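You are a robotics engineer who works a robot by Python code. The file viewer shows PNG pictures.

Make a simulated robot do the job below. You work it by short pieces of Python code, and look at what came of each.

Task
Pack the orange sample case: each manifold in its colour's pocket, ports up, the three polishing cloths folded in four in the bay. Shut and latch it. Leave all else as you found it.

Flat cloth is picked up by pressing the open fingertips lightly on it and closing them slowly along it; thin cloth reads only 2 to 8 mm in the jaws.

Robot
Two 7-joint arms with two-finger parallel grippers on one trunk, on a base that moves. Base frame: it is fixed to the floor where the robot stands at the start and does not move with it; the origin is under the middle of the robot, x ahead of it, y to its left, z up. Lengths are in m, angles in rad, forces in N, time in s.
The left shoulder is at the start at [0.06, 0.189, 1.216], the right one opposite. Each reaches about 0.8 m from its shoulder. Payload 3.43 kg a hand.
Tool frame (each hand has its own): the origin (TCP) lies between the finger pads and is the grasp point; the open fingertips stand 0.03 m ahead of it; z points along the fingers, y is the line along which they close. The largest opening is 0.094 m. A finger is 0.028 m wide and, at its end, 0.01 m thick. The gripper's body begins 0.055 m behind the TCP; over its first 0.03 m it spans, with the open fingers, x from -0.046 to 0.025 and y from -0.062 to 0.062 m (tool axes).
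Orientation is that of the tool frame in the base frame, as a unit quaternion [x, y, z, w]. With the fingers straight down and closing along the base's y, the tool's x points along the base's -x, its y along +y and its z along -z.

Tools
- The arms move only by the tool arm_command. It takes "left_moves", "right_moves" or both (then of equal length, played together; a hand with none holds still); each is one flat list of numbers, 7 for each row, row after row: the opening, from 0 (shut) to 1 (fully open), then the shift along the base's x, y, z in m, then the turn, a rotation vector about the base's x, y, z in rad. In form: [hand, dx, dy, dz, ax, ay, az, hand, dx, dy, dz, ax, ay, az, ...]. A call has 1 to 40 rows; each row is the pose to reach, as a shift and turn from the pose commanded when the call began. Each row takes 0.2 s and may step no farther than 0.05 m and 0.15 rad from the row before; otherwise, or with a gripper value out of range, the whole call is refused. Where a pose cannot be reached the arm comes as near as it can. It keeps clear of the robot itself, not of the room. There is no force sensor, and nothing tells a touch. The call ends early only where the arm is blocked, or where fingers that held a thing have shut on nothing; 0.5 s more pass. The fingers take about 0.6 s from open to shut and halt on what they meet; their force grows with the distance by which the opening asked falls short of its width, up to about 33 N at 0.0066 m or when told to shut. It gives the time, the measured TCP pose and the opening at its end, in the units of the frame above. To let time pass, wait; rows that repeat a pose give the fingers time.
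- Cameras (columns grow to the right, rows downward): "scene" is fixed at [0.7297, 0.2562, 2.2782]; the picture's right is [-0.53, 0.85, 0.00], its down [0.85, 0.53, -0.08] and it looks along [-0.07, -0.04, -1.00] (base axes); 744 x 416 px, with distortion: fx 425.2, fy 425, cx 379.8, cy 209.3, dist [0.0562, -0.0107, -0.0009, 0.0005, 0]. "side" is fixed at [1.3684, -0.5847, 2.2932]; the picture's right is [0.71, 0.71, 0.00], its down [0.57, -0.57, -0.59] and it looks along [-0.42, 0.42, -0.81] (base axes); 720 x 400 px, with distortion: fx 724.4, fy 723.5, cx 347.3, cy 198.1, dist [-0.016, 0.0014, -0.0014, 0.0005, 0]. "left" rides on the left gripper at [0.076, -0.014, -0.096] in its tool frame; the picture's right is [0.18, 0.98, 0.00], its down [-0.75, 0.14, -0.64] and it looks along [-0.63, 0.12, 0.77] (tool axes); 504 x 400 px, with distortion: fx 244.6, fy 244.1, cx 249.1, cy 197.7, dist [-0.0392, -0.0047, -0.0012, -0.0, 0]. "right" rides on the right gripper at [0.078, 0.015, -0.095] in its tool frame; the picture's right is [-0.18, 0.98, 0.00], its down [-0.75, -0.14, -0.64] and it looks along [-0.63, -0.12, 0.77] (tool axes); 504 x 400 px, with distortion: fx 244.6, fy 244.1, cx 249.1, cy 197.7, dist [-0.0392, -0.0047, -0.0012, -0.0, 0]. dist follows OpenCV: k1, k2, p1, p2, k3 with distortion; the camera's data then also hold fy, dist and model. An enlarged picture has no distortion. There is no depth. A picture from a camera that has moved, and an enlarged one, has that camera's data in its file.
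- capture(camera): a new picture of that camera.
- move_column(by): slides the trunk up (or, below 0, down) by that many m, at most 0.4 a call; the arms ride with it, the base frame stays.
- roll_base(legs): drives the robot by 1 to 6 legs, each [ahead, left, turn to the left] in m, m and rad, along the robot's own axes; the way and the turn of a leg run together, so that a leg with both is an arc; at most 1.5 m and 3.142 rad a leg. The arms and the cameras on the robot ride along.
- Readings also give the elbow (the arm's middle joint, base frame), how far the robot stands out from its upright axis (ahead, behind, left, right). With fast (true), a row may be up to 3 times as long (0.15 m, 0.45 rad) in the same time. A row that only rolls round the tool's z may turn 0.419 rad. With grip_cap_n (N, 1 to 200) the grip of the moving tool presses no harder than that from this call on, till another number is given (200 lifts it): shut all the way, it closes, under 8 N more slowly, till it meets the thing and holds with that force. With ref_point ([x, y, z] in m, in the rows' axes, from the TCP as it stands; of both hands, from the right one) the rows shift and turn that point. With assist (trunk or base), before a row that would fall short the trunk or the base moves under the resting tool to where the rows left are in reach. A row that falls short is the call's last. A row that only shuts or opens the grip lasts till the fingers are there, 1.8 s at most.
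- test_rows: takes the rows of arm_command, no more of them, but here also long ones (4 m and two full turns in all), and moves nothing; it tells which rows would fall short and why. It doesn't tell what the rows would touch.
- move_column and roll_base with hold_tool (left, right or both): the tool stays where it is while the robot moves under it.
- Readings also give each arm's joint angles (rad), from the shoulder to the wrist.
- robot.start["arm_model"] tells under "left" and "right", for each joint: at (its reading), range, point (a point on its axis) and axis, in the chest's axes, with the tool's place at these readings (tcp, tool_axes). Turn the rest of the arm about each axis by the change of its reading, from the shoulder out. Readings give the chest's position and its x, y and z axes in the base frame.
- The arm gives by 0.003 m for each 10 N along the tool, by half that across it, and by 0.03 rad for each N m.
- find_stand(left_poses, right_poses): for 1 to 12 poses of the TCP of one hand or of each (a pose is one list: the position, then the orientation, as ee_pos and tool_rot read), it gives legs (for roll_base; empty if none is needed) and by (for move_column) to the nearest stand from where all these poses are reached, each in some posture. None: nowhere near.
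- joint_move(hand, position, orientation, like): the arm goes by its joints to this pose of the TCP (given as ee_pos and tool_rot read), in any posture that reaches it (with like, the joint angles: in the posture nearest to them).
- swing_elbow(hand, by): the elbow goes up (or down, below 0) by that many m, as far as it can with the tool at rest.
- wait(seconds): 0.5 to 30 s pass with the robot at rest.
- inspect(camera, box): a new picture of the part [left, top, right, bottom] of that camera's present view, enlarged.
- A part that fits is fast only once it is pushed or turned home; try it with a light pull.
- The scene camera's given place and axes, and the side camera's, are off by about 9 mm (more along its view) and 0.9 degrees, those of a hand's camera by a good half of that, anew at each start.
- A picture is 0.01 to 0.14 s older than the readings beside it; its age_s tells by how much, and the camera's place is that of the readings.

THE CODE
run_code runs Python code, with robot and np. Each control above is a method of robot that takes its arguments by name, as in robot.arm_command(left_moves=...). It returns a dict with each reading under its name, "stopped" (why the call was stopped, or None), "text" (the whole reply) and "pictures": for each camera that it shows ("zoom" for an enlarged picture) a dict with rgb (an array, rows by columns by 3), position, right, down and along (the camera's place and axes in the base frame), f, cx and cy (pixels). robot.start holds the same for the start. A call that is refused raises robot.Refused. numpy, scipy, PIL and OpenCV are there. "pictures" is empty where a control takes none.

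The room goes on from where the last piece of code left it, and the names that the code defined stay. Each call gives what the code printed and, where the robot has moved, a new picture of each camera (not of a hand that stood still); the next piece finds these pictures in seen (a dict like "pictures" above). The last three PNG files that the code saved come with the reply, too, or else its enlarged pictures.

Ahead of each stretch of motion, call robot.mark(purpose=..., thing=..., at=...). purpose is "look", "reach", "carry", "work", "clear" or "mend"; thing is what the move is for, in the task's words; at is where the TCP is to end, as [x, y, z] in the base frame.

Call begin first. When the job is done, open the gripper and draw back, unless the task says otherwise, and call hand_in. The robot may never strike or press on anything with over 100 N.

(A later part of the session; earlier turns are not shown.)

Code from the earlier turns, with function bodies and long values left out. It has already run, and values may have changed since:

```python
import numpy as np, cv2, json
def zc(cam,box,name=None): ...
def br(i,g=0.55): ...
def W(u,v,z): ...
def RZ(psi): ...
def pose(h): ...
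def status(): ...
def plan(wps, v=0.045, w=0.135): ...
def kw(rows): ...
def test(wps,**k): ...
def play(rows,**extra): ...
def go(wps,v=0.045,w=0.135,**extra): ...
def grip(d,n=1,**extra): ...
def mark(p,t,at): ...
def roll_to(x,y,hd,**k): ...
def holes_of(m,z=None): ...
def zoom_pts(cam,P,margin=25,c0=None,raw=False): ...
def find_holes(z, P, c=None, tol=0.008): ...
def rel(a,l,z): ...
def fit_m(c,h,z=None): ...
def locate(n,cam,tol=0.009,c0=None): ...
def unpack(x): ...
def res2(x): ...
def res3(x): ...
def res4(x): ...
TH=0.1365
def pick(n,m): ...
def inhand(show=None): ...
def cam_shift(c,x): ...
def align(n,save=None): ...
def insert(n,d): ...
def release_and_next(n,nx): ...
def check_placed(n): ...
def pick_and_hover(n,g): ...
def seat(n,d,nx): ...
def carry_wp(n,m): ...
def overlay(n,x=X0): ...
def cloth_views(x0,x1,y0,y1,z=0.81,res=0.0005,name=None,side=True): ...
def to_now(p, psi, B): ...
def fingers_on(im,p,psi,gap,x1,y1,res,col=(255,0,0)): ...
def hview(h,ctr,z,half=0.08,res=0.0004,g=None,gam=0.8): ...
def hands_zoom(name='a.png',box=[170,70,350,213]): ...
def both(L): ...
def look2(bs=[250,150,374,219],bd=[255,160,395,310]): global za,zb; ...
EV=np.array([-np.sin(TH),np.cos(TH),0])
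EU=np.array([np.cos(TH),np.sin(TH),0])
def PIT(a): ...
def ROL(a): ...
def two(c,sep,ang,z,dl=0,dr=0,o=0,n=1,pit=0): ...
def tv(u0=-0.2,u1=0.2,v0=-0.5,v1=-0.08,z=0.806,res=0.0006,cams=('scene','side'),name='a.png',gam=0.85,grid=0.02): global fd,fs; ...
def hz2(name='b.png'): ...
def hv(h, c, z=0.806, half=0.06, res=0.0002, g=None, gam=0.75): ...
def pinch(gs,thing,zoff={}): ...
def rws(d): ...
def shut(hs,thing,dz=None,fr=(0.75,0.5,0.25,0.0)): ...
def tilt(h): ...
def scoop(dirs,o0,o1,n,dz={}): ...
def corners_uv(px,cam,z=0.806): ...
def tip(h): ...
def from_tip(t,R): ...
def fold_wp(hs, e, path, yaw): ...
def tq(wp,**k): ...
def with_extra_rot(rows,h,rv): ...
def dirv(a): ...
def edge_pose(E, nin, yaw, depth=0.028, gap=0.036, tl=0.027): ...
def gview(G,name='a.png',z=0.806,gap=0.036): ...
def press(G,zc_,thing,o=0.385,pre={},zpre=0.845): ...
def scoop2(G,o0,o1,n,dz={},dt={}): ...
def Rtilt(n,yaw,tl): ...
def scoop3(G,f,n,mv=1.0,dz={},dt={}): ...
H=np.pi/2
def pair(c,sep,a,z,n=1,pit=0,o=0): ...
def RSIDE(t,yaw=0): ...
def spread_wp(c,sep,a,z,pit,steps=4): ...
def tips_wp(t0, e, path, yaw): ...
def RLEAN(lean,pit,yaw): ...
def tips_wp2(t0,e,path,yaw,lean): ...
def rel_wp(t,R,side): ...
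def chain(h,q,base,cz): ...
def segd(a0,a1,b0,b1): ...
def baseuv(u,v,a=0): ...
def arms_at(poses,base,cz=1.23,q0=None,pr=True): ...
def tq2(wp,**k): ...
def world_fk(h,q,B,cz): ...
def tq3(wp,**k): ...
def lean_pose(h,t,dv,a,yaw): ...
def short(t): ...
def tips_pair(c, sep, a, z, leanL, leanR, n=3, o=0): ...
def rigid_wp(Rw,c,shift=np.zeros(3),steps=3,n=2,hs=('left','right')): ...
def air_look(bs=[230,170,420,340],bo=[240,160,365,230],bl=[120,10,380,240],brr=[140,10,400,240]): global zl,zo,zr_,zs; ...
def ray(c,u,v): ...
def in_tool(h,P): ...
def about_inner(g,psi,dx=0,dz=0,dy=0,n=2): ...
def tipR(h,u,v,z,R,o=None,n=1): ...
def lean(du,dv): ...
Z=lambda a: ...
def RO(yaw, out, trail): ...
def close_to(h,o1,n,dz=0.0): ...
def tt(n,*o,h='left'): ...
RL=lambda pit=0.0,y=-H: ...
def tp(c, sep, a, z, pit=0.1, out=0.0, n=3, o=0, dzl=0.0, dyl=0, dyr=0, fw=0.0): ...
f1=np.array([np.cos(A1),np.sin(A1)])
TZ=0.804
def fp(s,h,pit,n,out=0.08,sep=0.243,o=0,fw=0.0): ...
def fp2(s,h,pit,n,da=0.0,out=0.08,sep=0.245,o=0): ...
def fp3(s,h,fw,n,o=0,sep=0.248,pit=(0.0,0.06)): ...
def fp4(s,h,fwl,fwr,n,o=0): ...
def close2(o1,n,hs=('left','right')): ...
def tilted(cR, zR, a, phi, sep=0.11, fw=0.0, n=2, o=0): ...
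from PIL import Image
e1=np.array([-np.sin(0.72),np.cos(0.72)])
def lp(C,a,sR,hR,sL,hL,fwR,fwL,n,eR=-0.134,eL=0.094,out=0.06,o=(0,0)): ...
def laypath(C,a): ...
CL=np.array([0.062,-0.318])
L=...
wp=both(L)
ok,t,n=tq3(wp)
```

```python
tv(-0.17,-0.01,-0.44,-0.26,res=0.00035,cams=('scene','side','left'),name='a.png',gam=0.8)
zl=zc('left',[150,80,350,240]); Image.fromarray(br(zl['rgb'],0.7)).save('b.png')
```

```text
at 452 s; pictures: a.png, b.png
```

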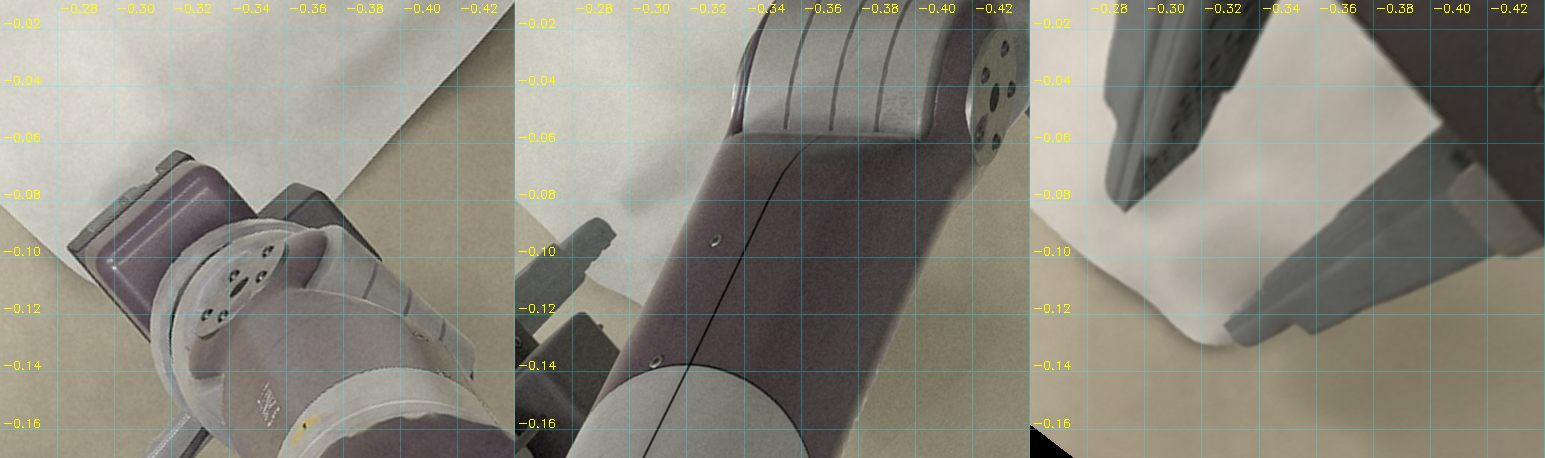

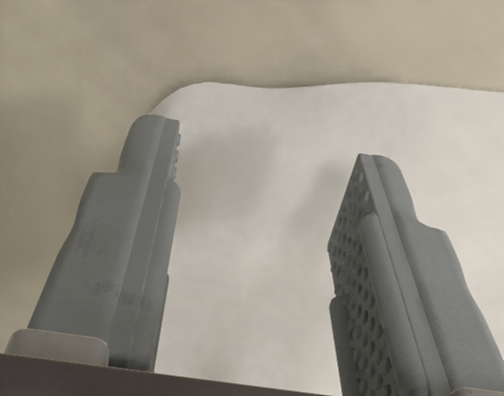

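```python
p,R,n_=edge_pose((-0.123,-0.339),0.82,0.82-H,depth=0.034,gap=0.041,tl=0.02); R=PIT(0.01)*R
G={'left':(p,R,n_)}
wp={'left':[([*(p-0.004*n_)[:2],0.852],R,0.44,2),([*(p-0.003*n_)[:2],0.838],R,0.44,1),([*p[:2],0.833],R,0.44,2)]}
ok,t,n=tq3(wp); print(ok,t,n)
if ok:
    mark('reach','white polishing cloth',wp['left'][-1][0]); r=go(wp); status(); print(tilt('left'))
    zl=zc('left',[170,70,350,213]); Image.fromarray(br(zl['rgb'],0.8)).save('a.png')
```

```text
True every row is in reach 5
left [ 0.6036 -0.0793  0.8345] uv [-0.1141 -0.3301  0.8345] rot [ 0.0203 -0.0163 -0.6118] gap 0.0414 q [-0.782, 0.974, 0.524, 1.484, -0.162, 0.152, 0.192]
right [ 0.797  -0.2089  0.8562] uv [ 0.0599 -0.4848  0.8562] rot [0.013  0.0337 2.4283] gap 0.0022 q [0.07, 1.077, 0.387, 1.244, -0.047, 0.452, -2.321]
t 453.1 base [0.2689, -0.0556, 0.137] chest [0.2707, -0.0554, 1.2354] stopped None
[0.023  0.0112]
at 453 s; pictures: scene, left, side, a.png
```

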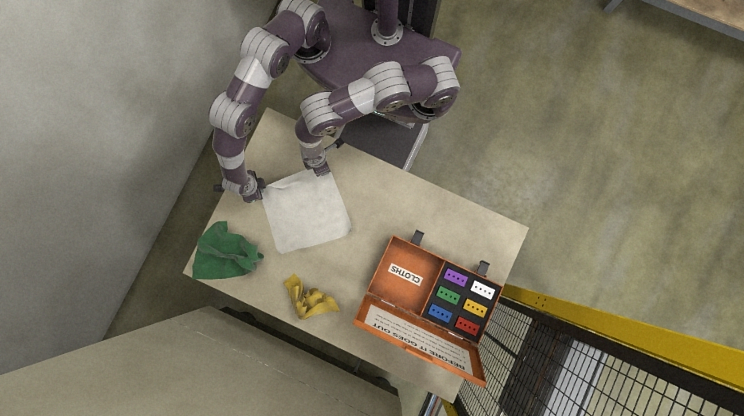

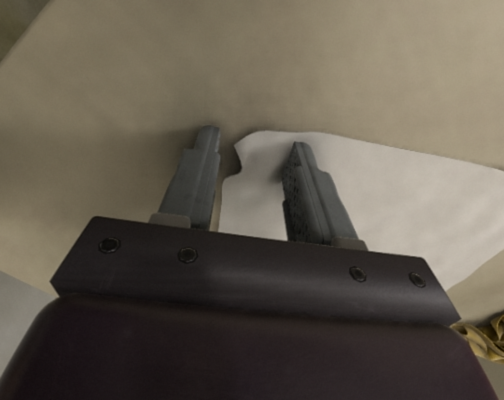

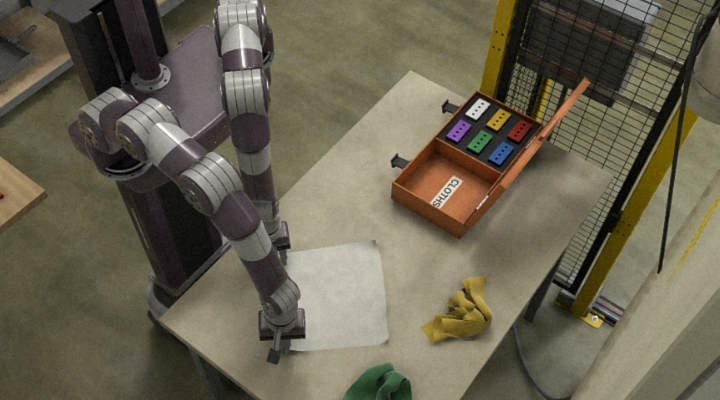

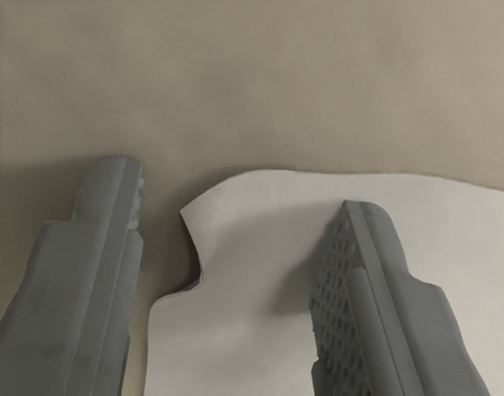

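```python
mark('work','white polishing cloth',pose('left')[0]+n_*0.02)
r=scoop3(G,0.4,4)
zl=zc('left',[170,70,350,213]); Image.fromarray(br(zl['rgb'],0.8)).save('a.png')
```

```text
gaps {'left': 0.0163} z {'left': 0.8347} 454.2
at 454 s; pictures: scene, left, side, a.png
```

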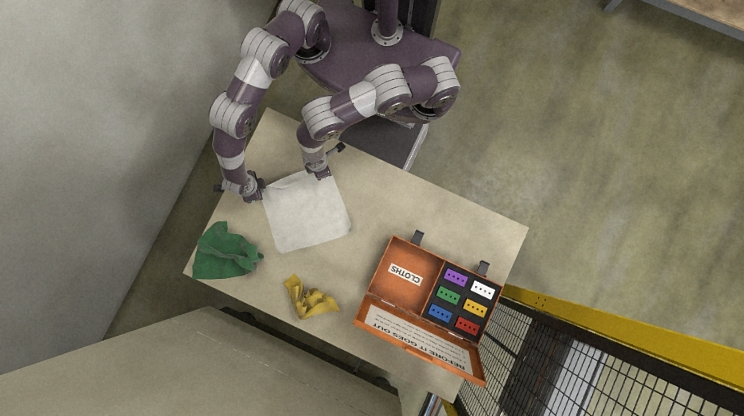

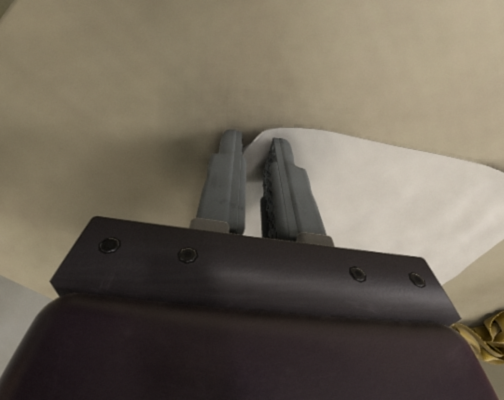

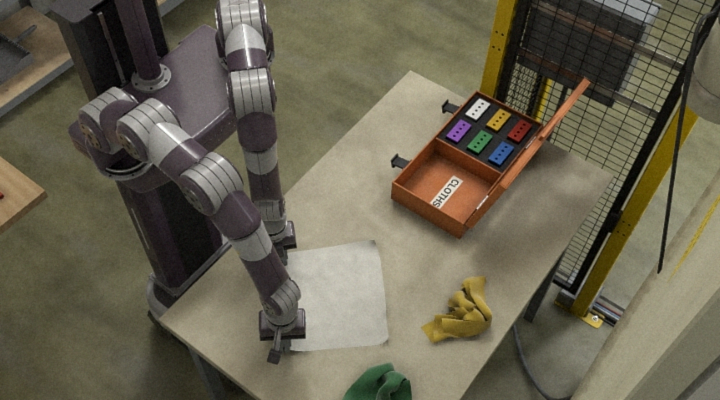

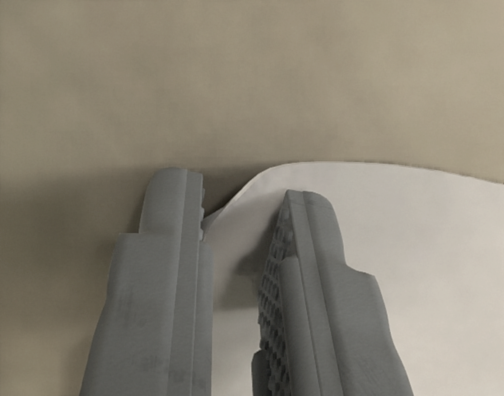

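```python
r=scoop3(G,0,3)
zl=zc('left',[170,70,350,213]); Image.fromarray(br(zl['rgb'],0.8)).save('a.png'); status()
```

```text
gaps {'left': 0.0057} z {'left': 0.837} 455.1
left [ 0.6168 -0.0632  0.837 ] uv [-0.0988 -0.3159  0.837 ] rot [ 0.0203 -0.0183 -0.6112] gap 0.0057 q [-0.726, 0.972, 0.517, 1.489, -0.162, 0.154, 0.14]
right [ 0.7969 -0.2087  0.8563] uv [ 0.0598 -0.4846  0.8563] rot [0.013  0.0337 2.4283] gap 0.0022 q [0.07, 1.077, 0.387, 1.244, -0.047, 0.452, -2.321]
t 455.1 base [0.2689, -0.0556, 0.137] chest [0.2703, -0.0551, 1.2355] stopped None
at 455 s; pictures: scene, left, side, a.png
```

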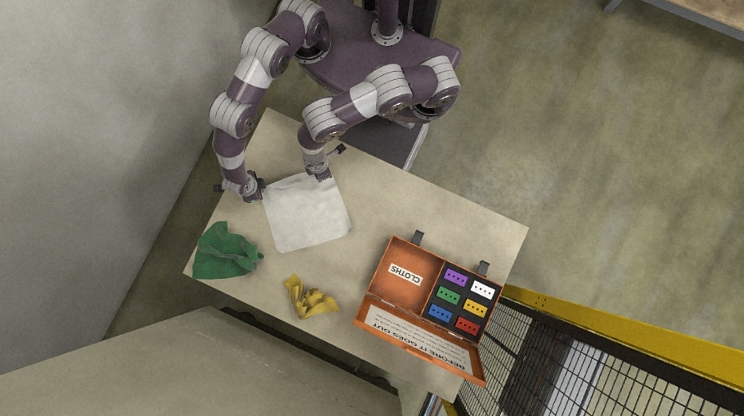

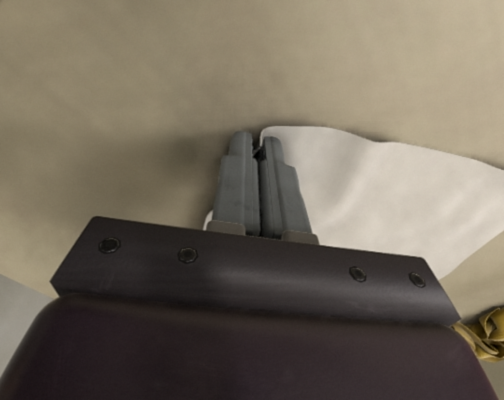

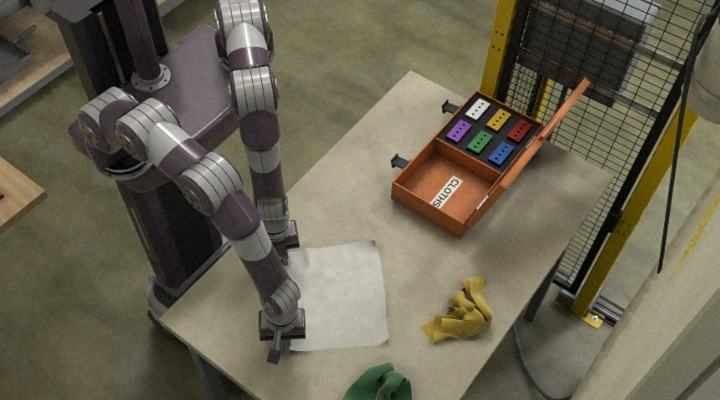

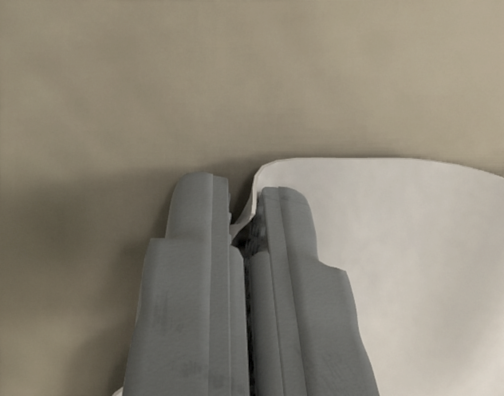

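```python
AF=0.77; FM=np.array([0.135,-0.2335])
def fq(s,h,fwL,fwR,n,o=0,dsL=0.0,eR=-0.128,eL=0.106,out=0.04): return lp(FM,AF,s,h,s+dsL,h,fwR,fwL,n,eR=eR,eL=eL,out=out,o=(o,o))
L1=[fq(-0.212,0.045,0.0,0.0,3,dsL=-0.003,eL=0.104,out=0.02),fq(-0.165,0.085,-0.05,-0.02,2),fq(-0.125,0.088,-0.12,-0.06,2)]
L2=[fq(-0.085,0.062,-0.25,-0.15,2),fq(-0.055,0.033,-0.4,-0.25,2),fq(-0.04,0.016,-0.5,-0.3,2),fq(-0.026,0.016,-0.35,-0.2,3,0.3),fq(-0.008,0.016,-0.2,-0.1,2,0.34),fq(0.0,0.06,0,0.05,2,0.45)]
print(tq3(both(L1+L2)))
wp=both(L1); ok,t,n=tq3(wp)
if ok:
    mark('work','white polishing cloth',wp['left'][-1][0]); r=go(wp); status(); tv(-0.12,0.28,-0.5,-0.1,res=0.0006)
```

```text
(False, 'left hand would fall short: row 13, 14 (row 13: joint 6 at its end (1 is at the shoulder); short by 0.007 m and 0.035 rad; another posture of the arm reaches the last pose; with assist the robot looks for a place from which the rows are in reach)\nright hand would fall short: row 9, 10, 11, 12, 13, 14, 15, 16, 17, 18, 19, 20 (row 9: joint 6 at its end (1 is at the shoulder); short by 0.02 m and 0.035 rad; no clear posture reaches the last pose from here; it does with the base 0.1 m ahead and 0.0 to the left; it does with the tool turned by [0.419, -0.314, 0.017] rad about the base axes; with assist the robot looks for a place from which the rows are in reach)', 20)
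left [0.6795 0.0219 0.9179] uv [-0.0251 -0.2402  0.9179] rot [-0.102   0.0795 -0.6648] gap 0.0019 q [-0.396, 0.831, 0.405, 1.532, 0.209, 0.464, -0.597]
right [ 0.8616 -0.1242  0.921 ] uv [ 0.1354 -0.4097  0.921 ] rot [-0.0262  0.0943  2.4758] gap 0.0022 q [-0.103, 1.159, 0.204, 1.012, -0.101, 0.789, -2.166]
t 457.6 base [0.2689, -0.0555, 0.137] chest [0.2723, -0.0538, 1.2355] stopped None
at 458 s; pictures: scene, right, left, side, a.png
```

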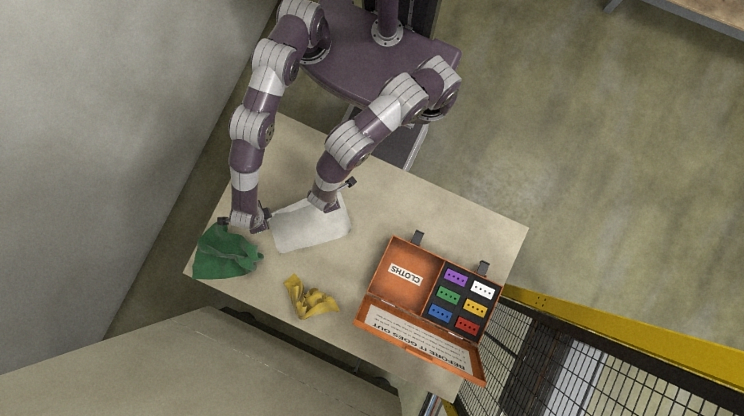

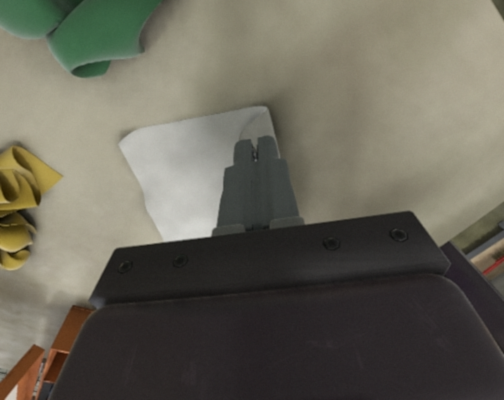

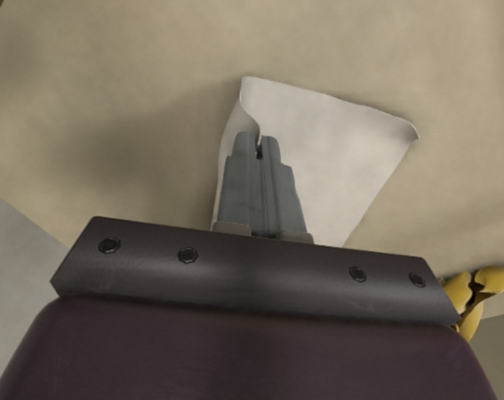

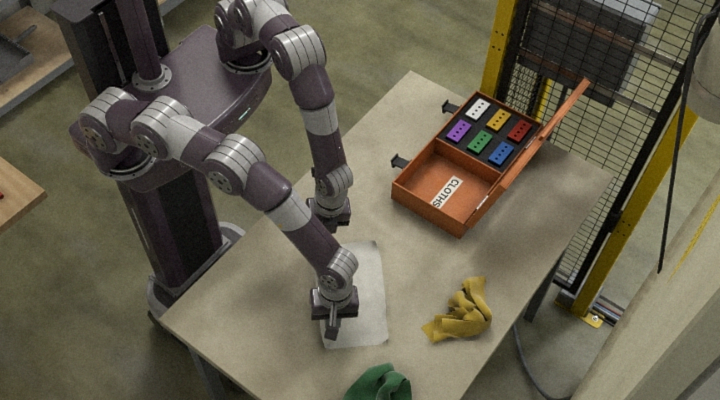

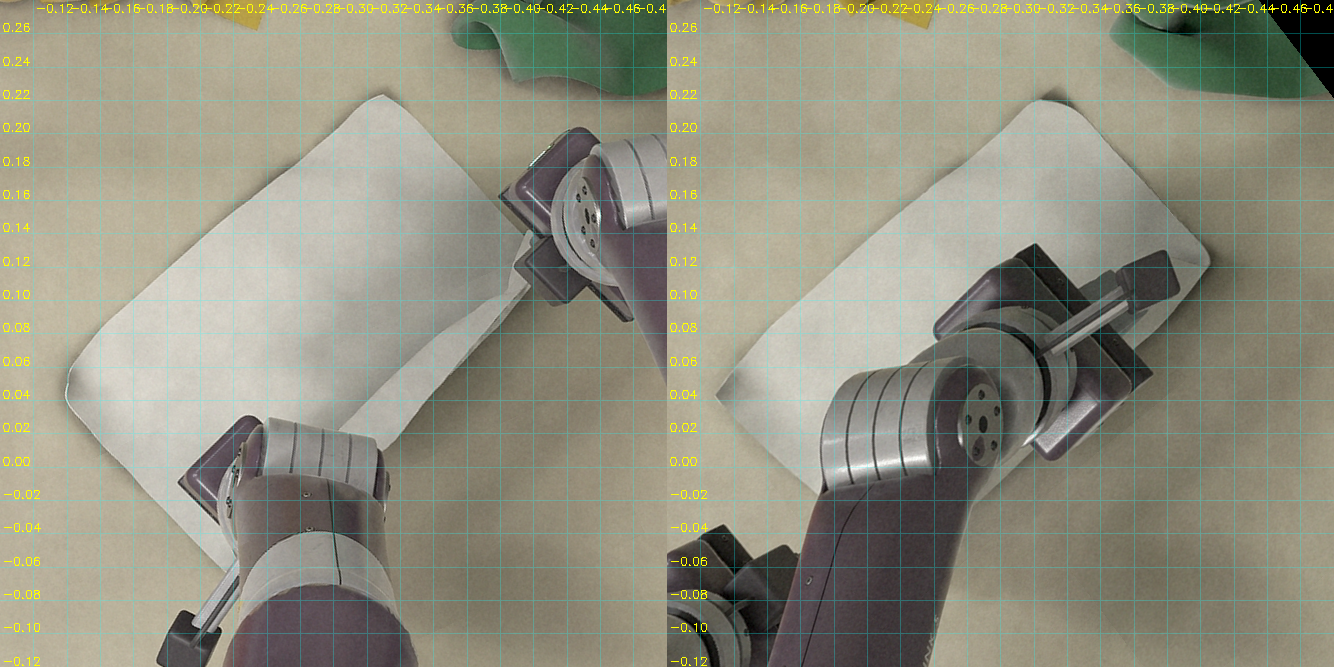

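```python
def shifted(wp,du,dv=0):
    d=-(du*EU+dv*EV); return {h:[(np.array(w[0])+d,)+tuple(w[1:]) for w in L] for h,L in wp.items()}
for du,dv in ((0.05,0),(0.07,0),(0.07,0.03),(0.09,0),(0.09,0.03)):
    ok,t,n=tq3(shifted(both([L1[-1]]+L2),du,dv)); print(du,dv,ok,n,'' if ok else [x[:110] for x in t.split('\n')])
```

```text
0.05 0 False 15 ['right hand would fall short: row 5, 6, 7, 8, 9, 10, 11, 12, 13, 14 (row 5: joint 6 at its end (1 is at the sho']
0.07 0 False 16 ['right hand would fall short: row 7, 8, 9, 10, 11, 12, 13, 14 (row 7: joint 6 at its end (1 is at the shoulder)']
0.07 0.03 False 16 ['right hand would fall short: row 7, 8, 9, 10, 11, 12, 13 (row 7: joint 6 at its end (1 is at the shoulder); sh']
0.09 0 False 16 ['right hand would fall short: row 8, 9, 10, 11, 12 (row 8: joint 6 at its end (1 is at the shoulder); short by ']
0.09 0.03 False 17 ['right hand would fall short: row 9, 10, 11, 12 (row 9: joint 6 at its end (1 is at the shoulder); short by 0.0']
at 458 s; pictures: scene, side
```

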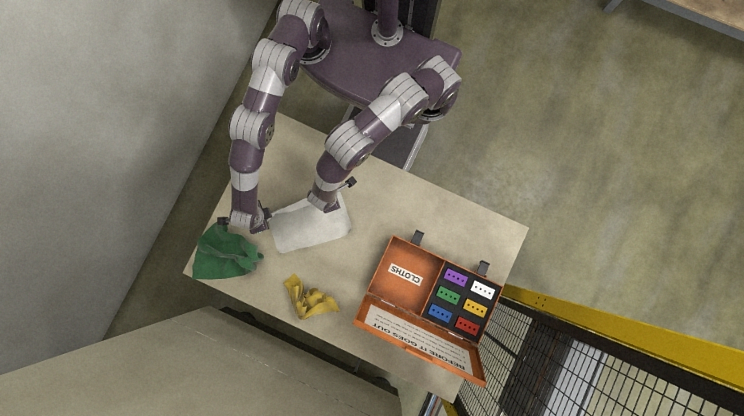

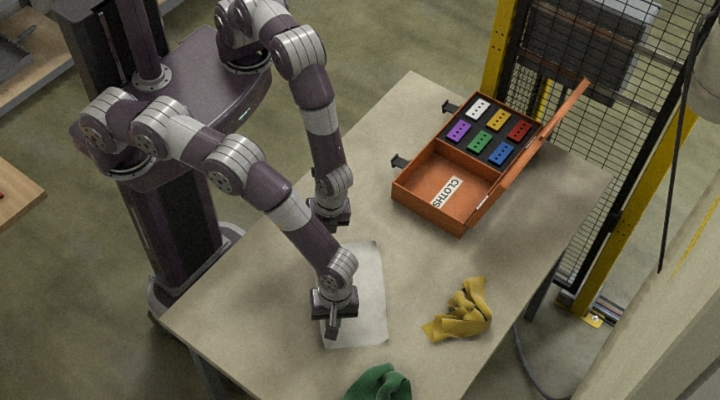

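```python
fA=np.array([np.cos(AF),np.sin(AF)]); eA=np.array([-fA[1],fA[0]])
def lp2(C,a,s,h,fwL,fwR,n,o=0,pit=(0,0.1),dsL=0.0,eR=-0.128,eL=0.106,out=0.05,dhL=0.0):
    f=np.array([np.cos(a),np.sin(a)]); e=np.array([-f[1],f[0]]); res=[]
    for ss,hh,fw,ee,sg,pt in ((s+dsL,h+dhL,fwL,eL,1,pit[0]),(s,h,fwR,eR,-1,pit[1])):
        t=np.array(C)+ss*f+ee*e; R=lean(*(fw*f+sg*out*e+np.array([pt,0])))*RZ(TH+a-sg*H); res.append((from_tip(W(t[0],t[1],TZ+hh),R),R,o,n))
    return tuple(res)
FM2=FM-0.065*fA
La=[lp2(FM2,AF,-0.135,0.118,0,0,4,pit=(0,0.08)),lp2(FM2,AF,-0.105,0.09,-0.05,-0.05,2,pit=(0,0.08))]
Lb=[lp2(FM2,AF,-0.08,0.06,-0.25,-0.15,2),lp2(FM2,AF,-0.055,0.033,-0.4,-0.25,2),lp2(FM2,AF,-0.04,0.016,-0.5,-0.3,2),lp2(FM2,AF,-0.026,0.016,-0.35,-0.2,3,0.3),lp2(FM2,AF,-0.008,0.016,-0.2,-0.1,2,0.34),lp2(FM2,AF,0.0,0.06,0,0.05,2,0.45)]
ok,t,n=tq3(both(La+Lb)); print(ok,t,n)
if ok:
    wp=both(La); mark('work','white polishing cloth',wp['left'][-1][0]); r=go(wp); status(); tv(-0.16,0.24,-0.54,-0.14,res=0.0006)
```

```text
False right hand would fall short: row 11, 12, 13, 14 (row 11: joint 6 at its end (1 is at the shoulder); short by 0.005 m and 0.017 rad; another posture of the arm reaches the last pose; with assist the robot looks for a place from which the rows are in reach) 19
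at 458 s; pictures: scene, side
```

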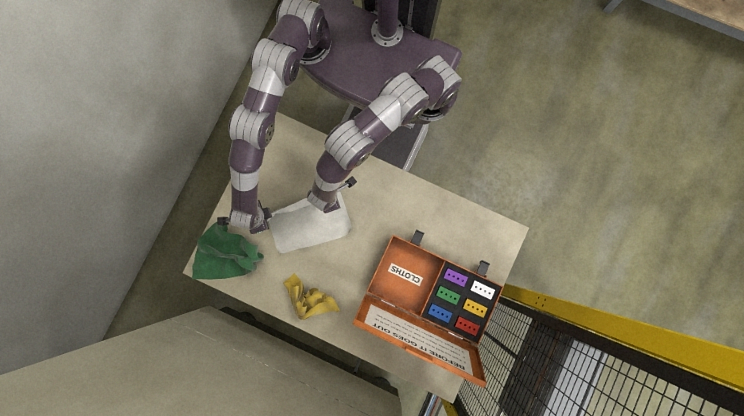

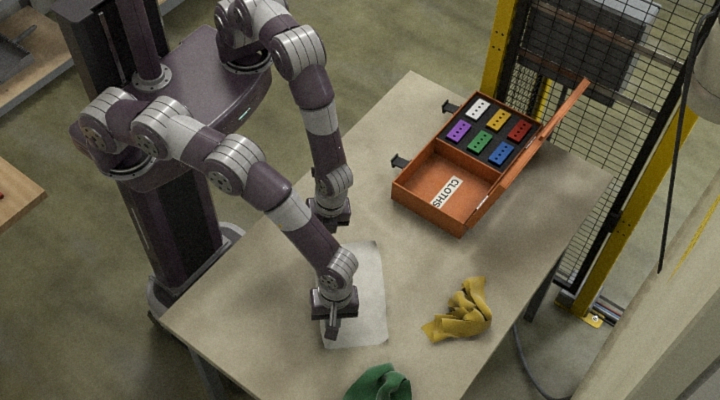

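```python
Lb=[lp2(FM2,AF,-0.08,0.06,-0.25,-0.1,2),lp2(FM2,AF,-0.055,0.033,-0.4,-0.2,2),lp2(FM2,AF,-0.04,0.016,-0.5,-0.24,2),lp2(FM2,AF,-0.026,0.016,-0.35,-0.17,3,0.3),lp2(FM2,AF,-0.008,0.016,-0.2,-0.08,2,0.34),lp2(FM2,AF,0.0,0.06,0,0.05,2,0.45)]
ok,t,n=tq3(both(La+Lb)); print(ok,t,n)
if ok:
    wp=both(La); mark('work','white polishing cloth',wp['left'][-1][0]); r=go(wp); status(); tv(-0.16,0.24,-0.54,-0.14,res=0.0006)
```

```text
True every row is in reach 19
left [ 0.6517 -0.0172  0.9231] uv [-0.058  -0.2751  0.9231] rot [-0.0326  0.0652 -0.6641] gap 0.0019 q [-0.546, 0.82, 0.335, 1.667, 0.094, 0.38, -0.342]
right [ 0.8315 -0.161   0.9241] uv [ 0.1006 -0.442   0.9241] rot [-0.1309  0.0367  2.4719] gap 0.0022 q [-0.045, 0.843, 0.567, 1.117, -0.143, 0.543, -2.175]
t 459.8 base [0.2689, -0.0555, 0.137] chest [0.2722, -0.0542, 1.2341] stopped None
at 460 s; pictures: scene, right, left, side, a.png
```

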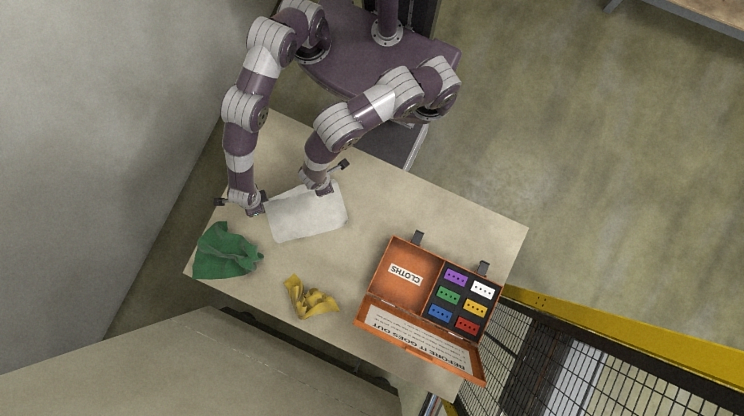

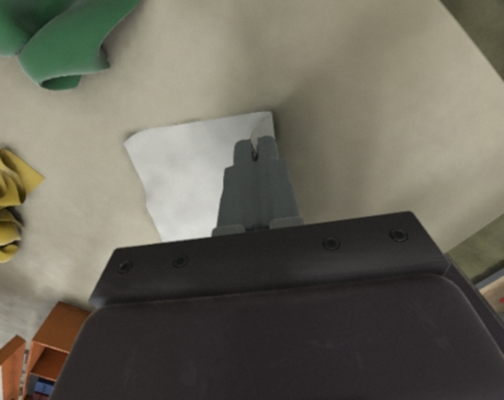

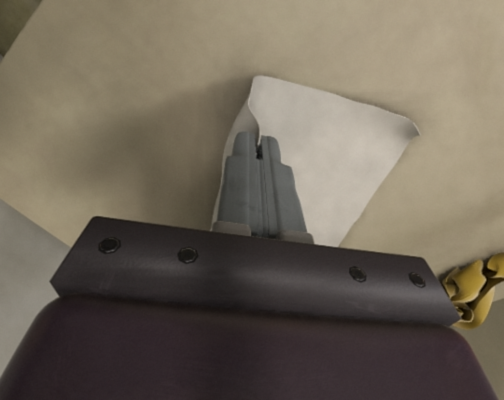

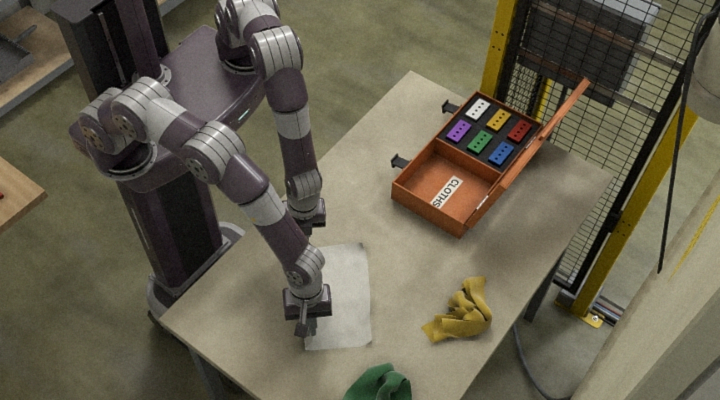

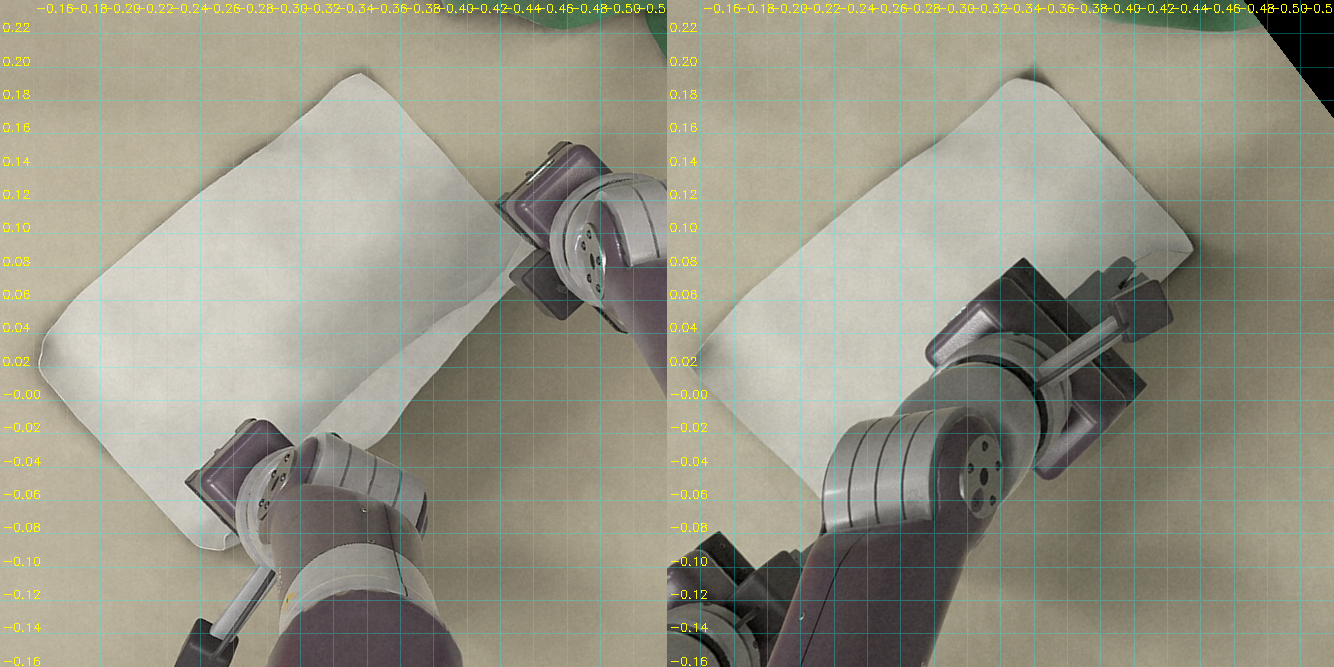

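```python
FM3=np.array([0.110,-0.258])
for k in (0.24,0.2,0.16,0.12,0.08):
  for kl in (0.5,0.42):
    Lb=[lp2(FM3,AF,-0.095,0.068,-0.2,-0.05,2),lp2(FM3,AF,-0.058,0.035,-0.35,-k*0.8,2),lp2(FM3,AF,-0.04,0.016,-kl,-k,2),lp2(FM3,AF,-0.026,0.016,-kl*0.7,-k*0.7,3,0.3),lp2(FM3,AF,-0.008,0.016,-0.2,-k*0.3,2,0.34),lp2(FM3,AF,0.0,0.06,0,0.05,2,0.45)]
    ok,t,n=tq3(both(Lb)); print(k,kl,ok,n,'' if ok else [x[:110] for x in t.split('\n')])
zo=zc('scene',[255,170,345,225]); Image.fromarray(br(zo['rgb'],0.8)).save('a.png')
hands_zoom('b.png')
```

```text
0.24 0.5 False 13 ['right hand would fall short: row 5, 6, 7, 8, 9, 10, 11 (row 5: joint 6 at its end (1 is at the shoulder); shor']
0.24 0.42 False 13 ['right hand would fall short: row 5, 6, 7, 8, 9, 10, 11 (row 5: joint 6 at its end (1 is at the shoulder); shor']
0.2 0.5 False 13 ['right hand would fall short: row 6, 7, 8, 9, 10 (row 6: joint 6 at its end (1 is at the shoulder); short by 0.']
0.2 0.42 False 13 ['right hand would fall short: row 6, 7, 8, 9, 10 (row 6: joint 6 at its end (1 is at the shoulder); short by 0.']
0.16 0.5 True 13 
0.16 0.42 True 13 
0.12 0.5 True 13 
0.12 0.42 True 13 
0.08 0.5 True 13 
0.08 0.42 True 13
at 460 s; pictures: scene, side, a.png, b.png
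```

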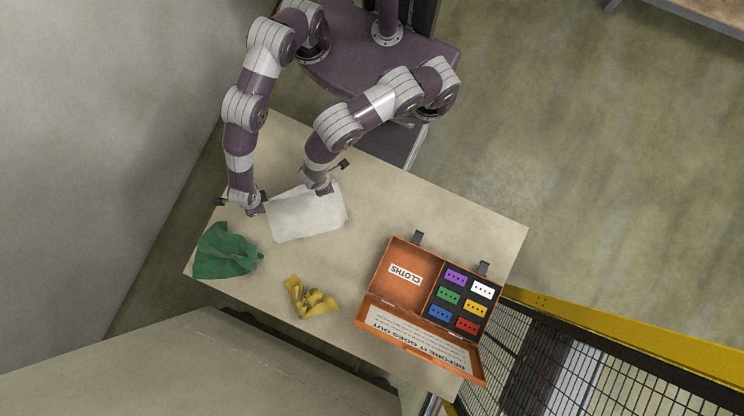

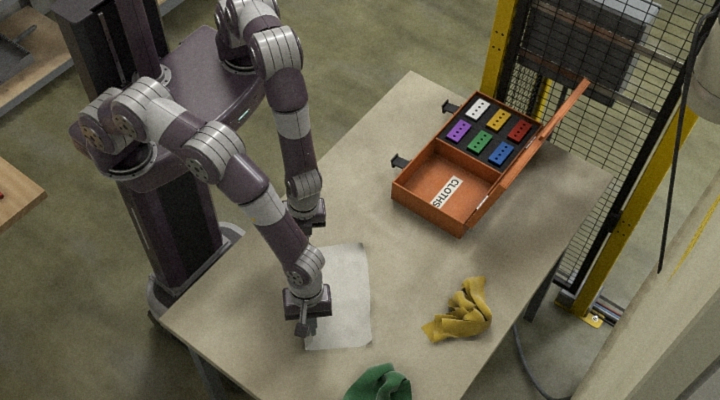

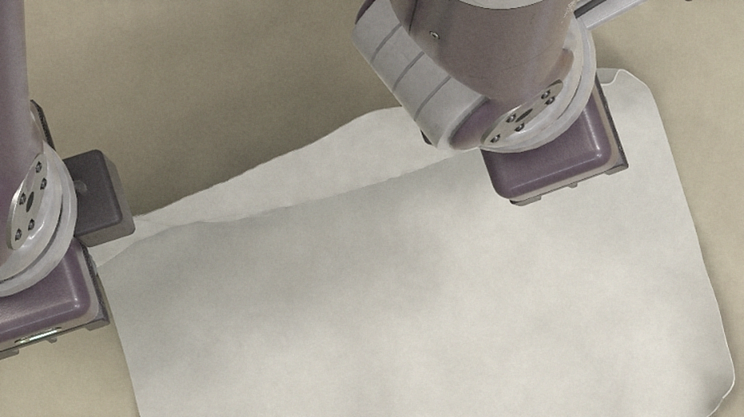

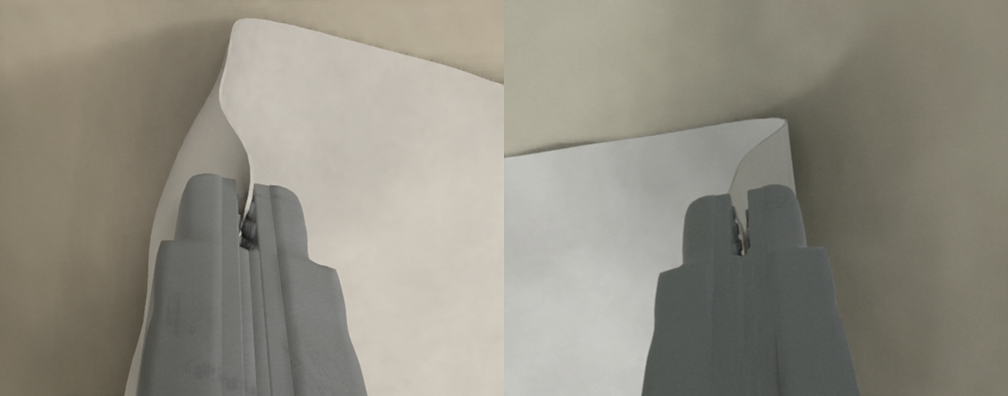

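```python
k,kl=0.16,0.42
Lb=[lp2(FM3,AF,-0.095,0.068,-0.2,-0.05,2),lp2(FM3,AF,-0.058,0.035,-0.35,-k*0.8,2),lp2(FM3,AF,-0.042,0.016,-kl,-k,2)]
wp=both(Lb); mark('work','white polishing cloth',wp['left'][-1][0]); r=go(wp); status(); tv(-0.12,0.24,-0.5,-0.12,res=0.00055); hands_zoom('b.png',[120,50,400,270])
```

```text
left [0.7143 0.0628 0.8473] uv [ 0.0149 -0.2044  0.8473] rot [-0.3837  0.1888 -0.6504] gap 0.0019 q [-0.178, 1.304, 0.12, 1.248, 0.428, 0.808, -0.97]
right [ 0.8884 -0.0856  0.8498] uv [ 0.1672 -0.3751  0.8498] rot [-0.1129  0.1601  2.4783] gap 0.0024 q [-0.188, 1.541, 0.112, 0.557, -0.185, 0.944, -2.049]
t 462.5 base [0.2689, -0.0555, 0.137] chest [0.272, -0.0536, 1.2304] stopped None
at 462 s; pictures: scene, right, left, side, a.png, b.png
```

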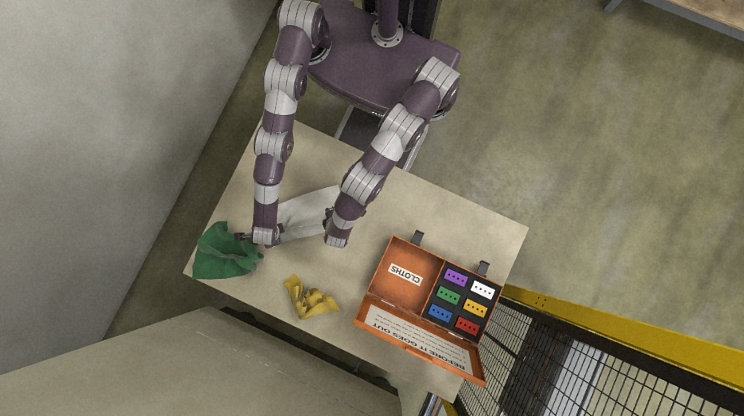

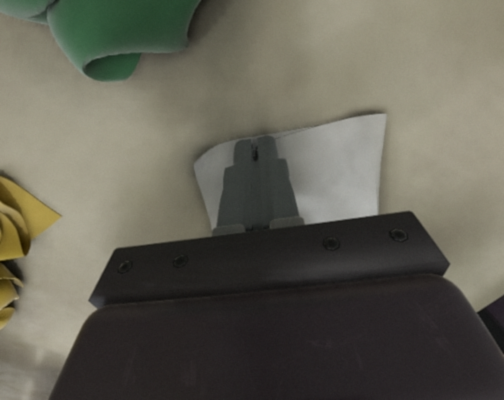

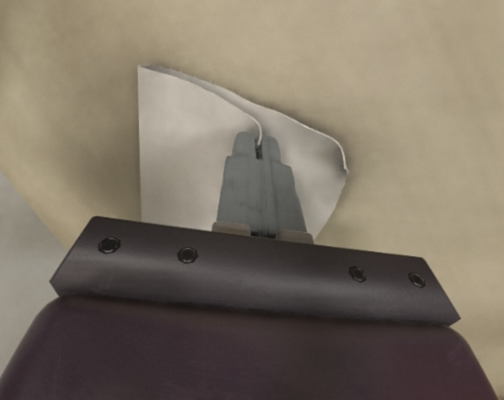

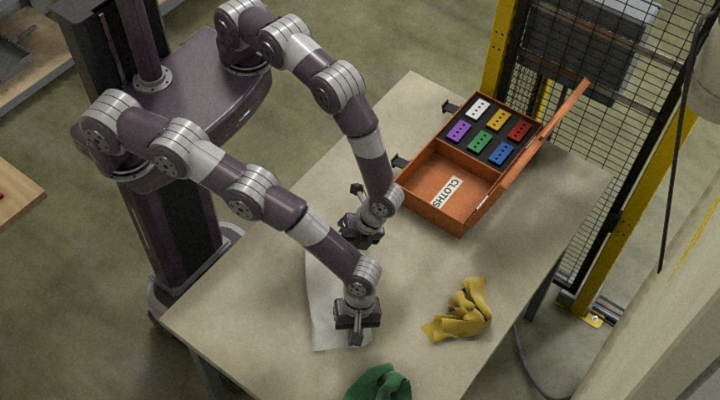

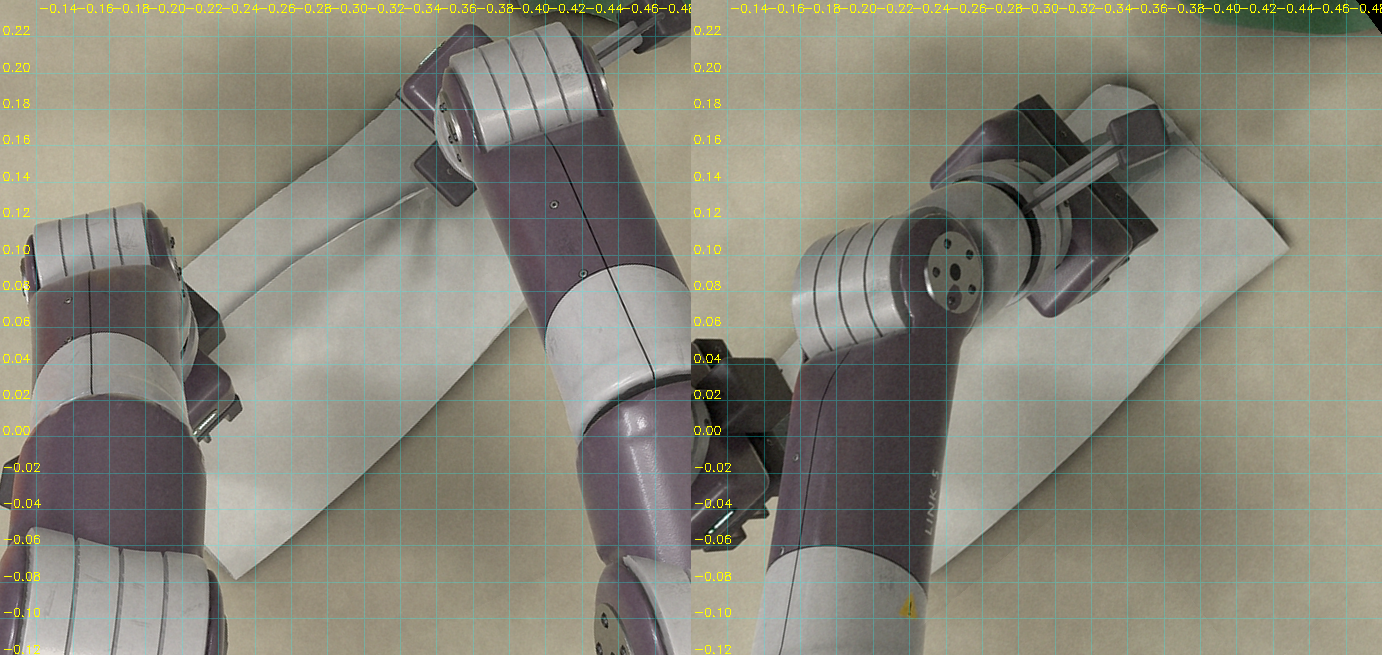

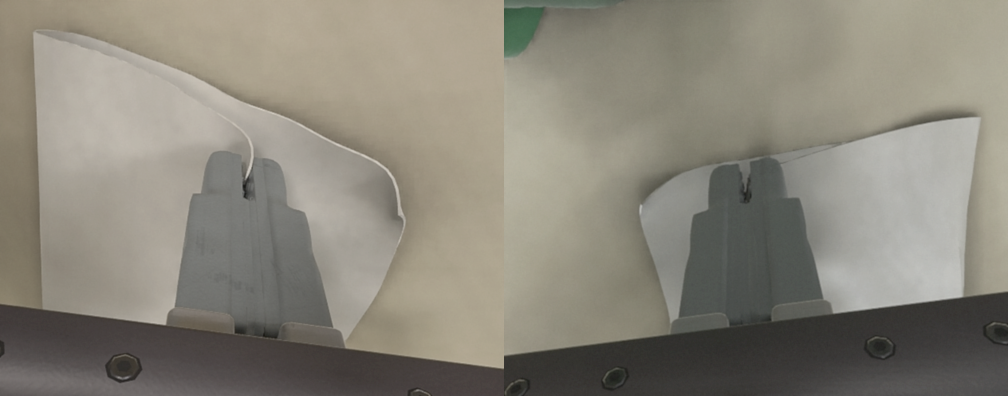

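```python
Lc=[lp2(FM3,AF,-0.03,0.016,-kl*0.7,-k*0.7,3,0.3),lp2(FM3,AF,-0.012,0.016,-0.2,-k*0.3,2,0.34),lp2(FM3,AF,-0.006,0.07,0,0.08,2,0.5)]
wp=both(Lc); ok,t,n=tq3(wp); print(ok,t,n)
mark('clear','white polishing cloth',wp['left'][-1][0]); r=go(wp); status(); tv(-0.12,0.24,-0.5,-0.12,res=0.00055); hands_zoom('b.png',[120,50,400,270])
```

```text
True every row is in reach 7
left [0.7291 0.0825 0.9046] uv [ 0.0323 -0.1869  0.9046] rot [ 0.0143  0.0448 -0.6706] gap 0.0473 q [-0.286, 1.012, 0.187, 1.529, -0.052, 0.454, -0.475]
right [ 0.9071 -0.0627  0.9035] uv [ 0.1889 -0.3549  0.9035] rot [-0.2096 -0.1336  2.4627] gap 0.0473 q [-0.168, 1.286, 0.161, 0.867, -0.021, 0.635, -2.152]
t 465.1 base [0.2689, -0.0555, 0.137] chest [0.2724, -0.0538, 1.2344] stopped None
at 465 s; pictures: scene, right, left, side, a.png, b.png
```

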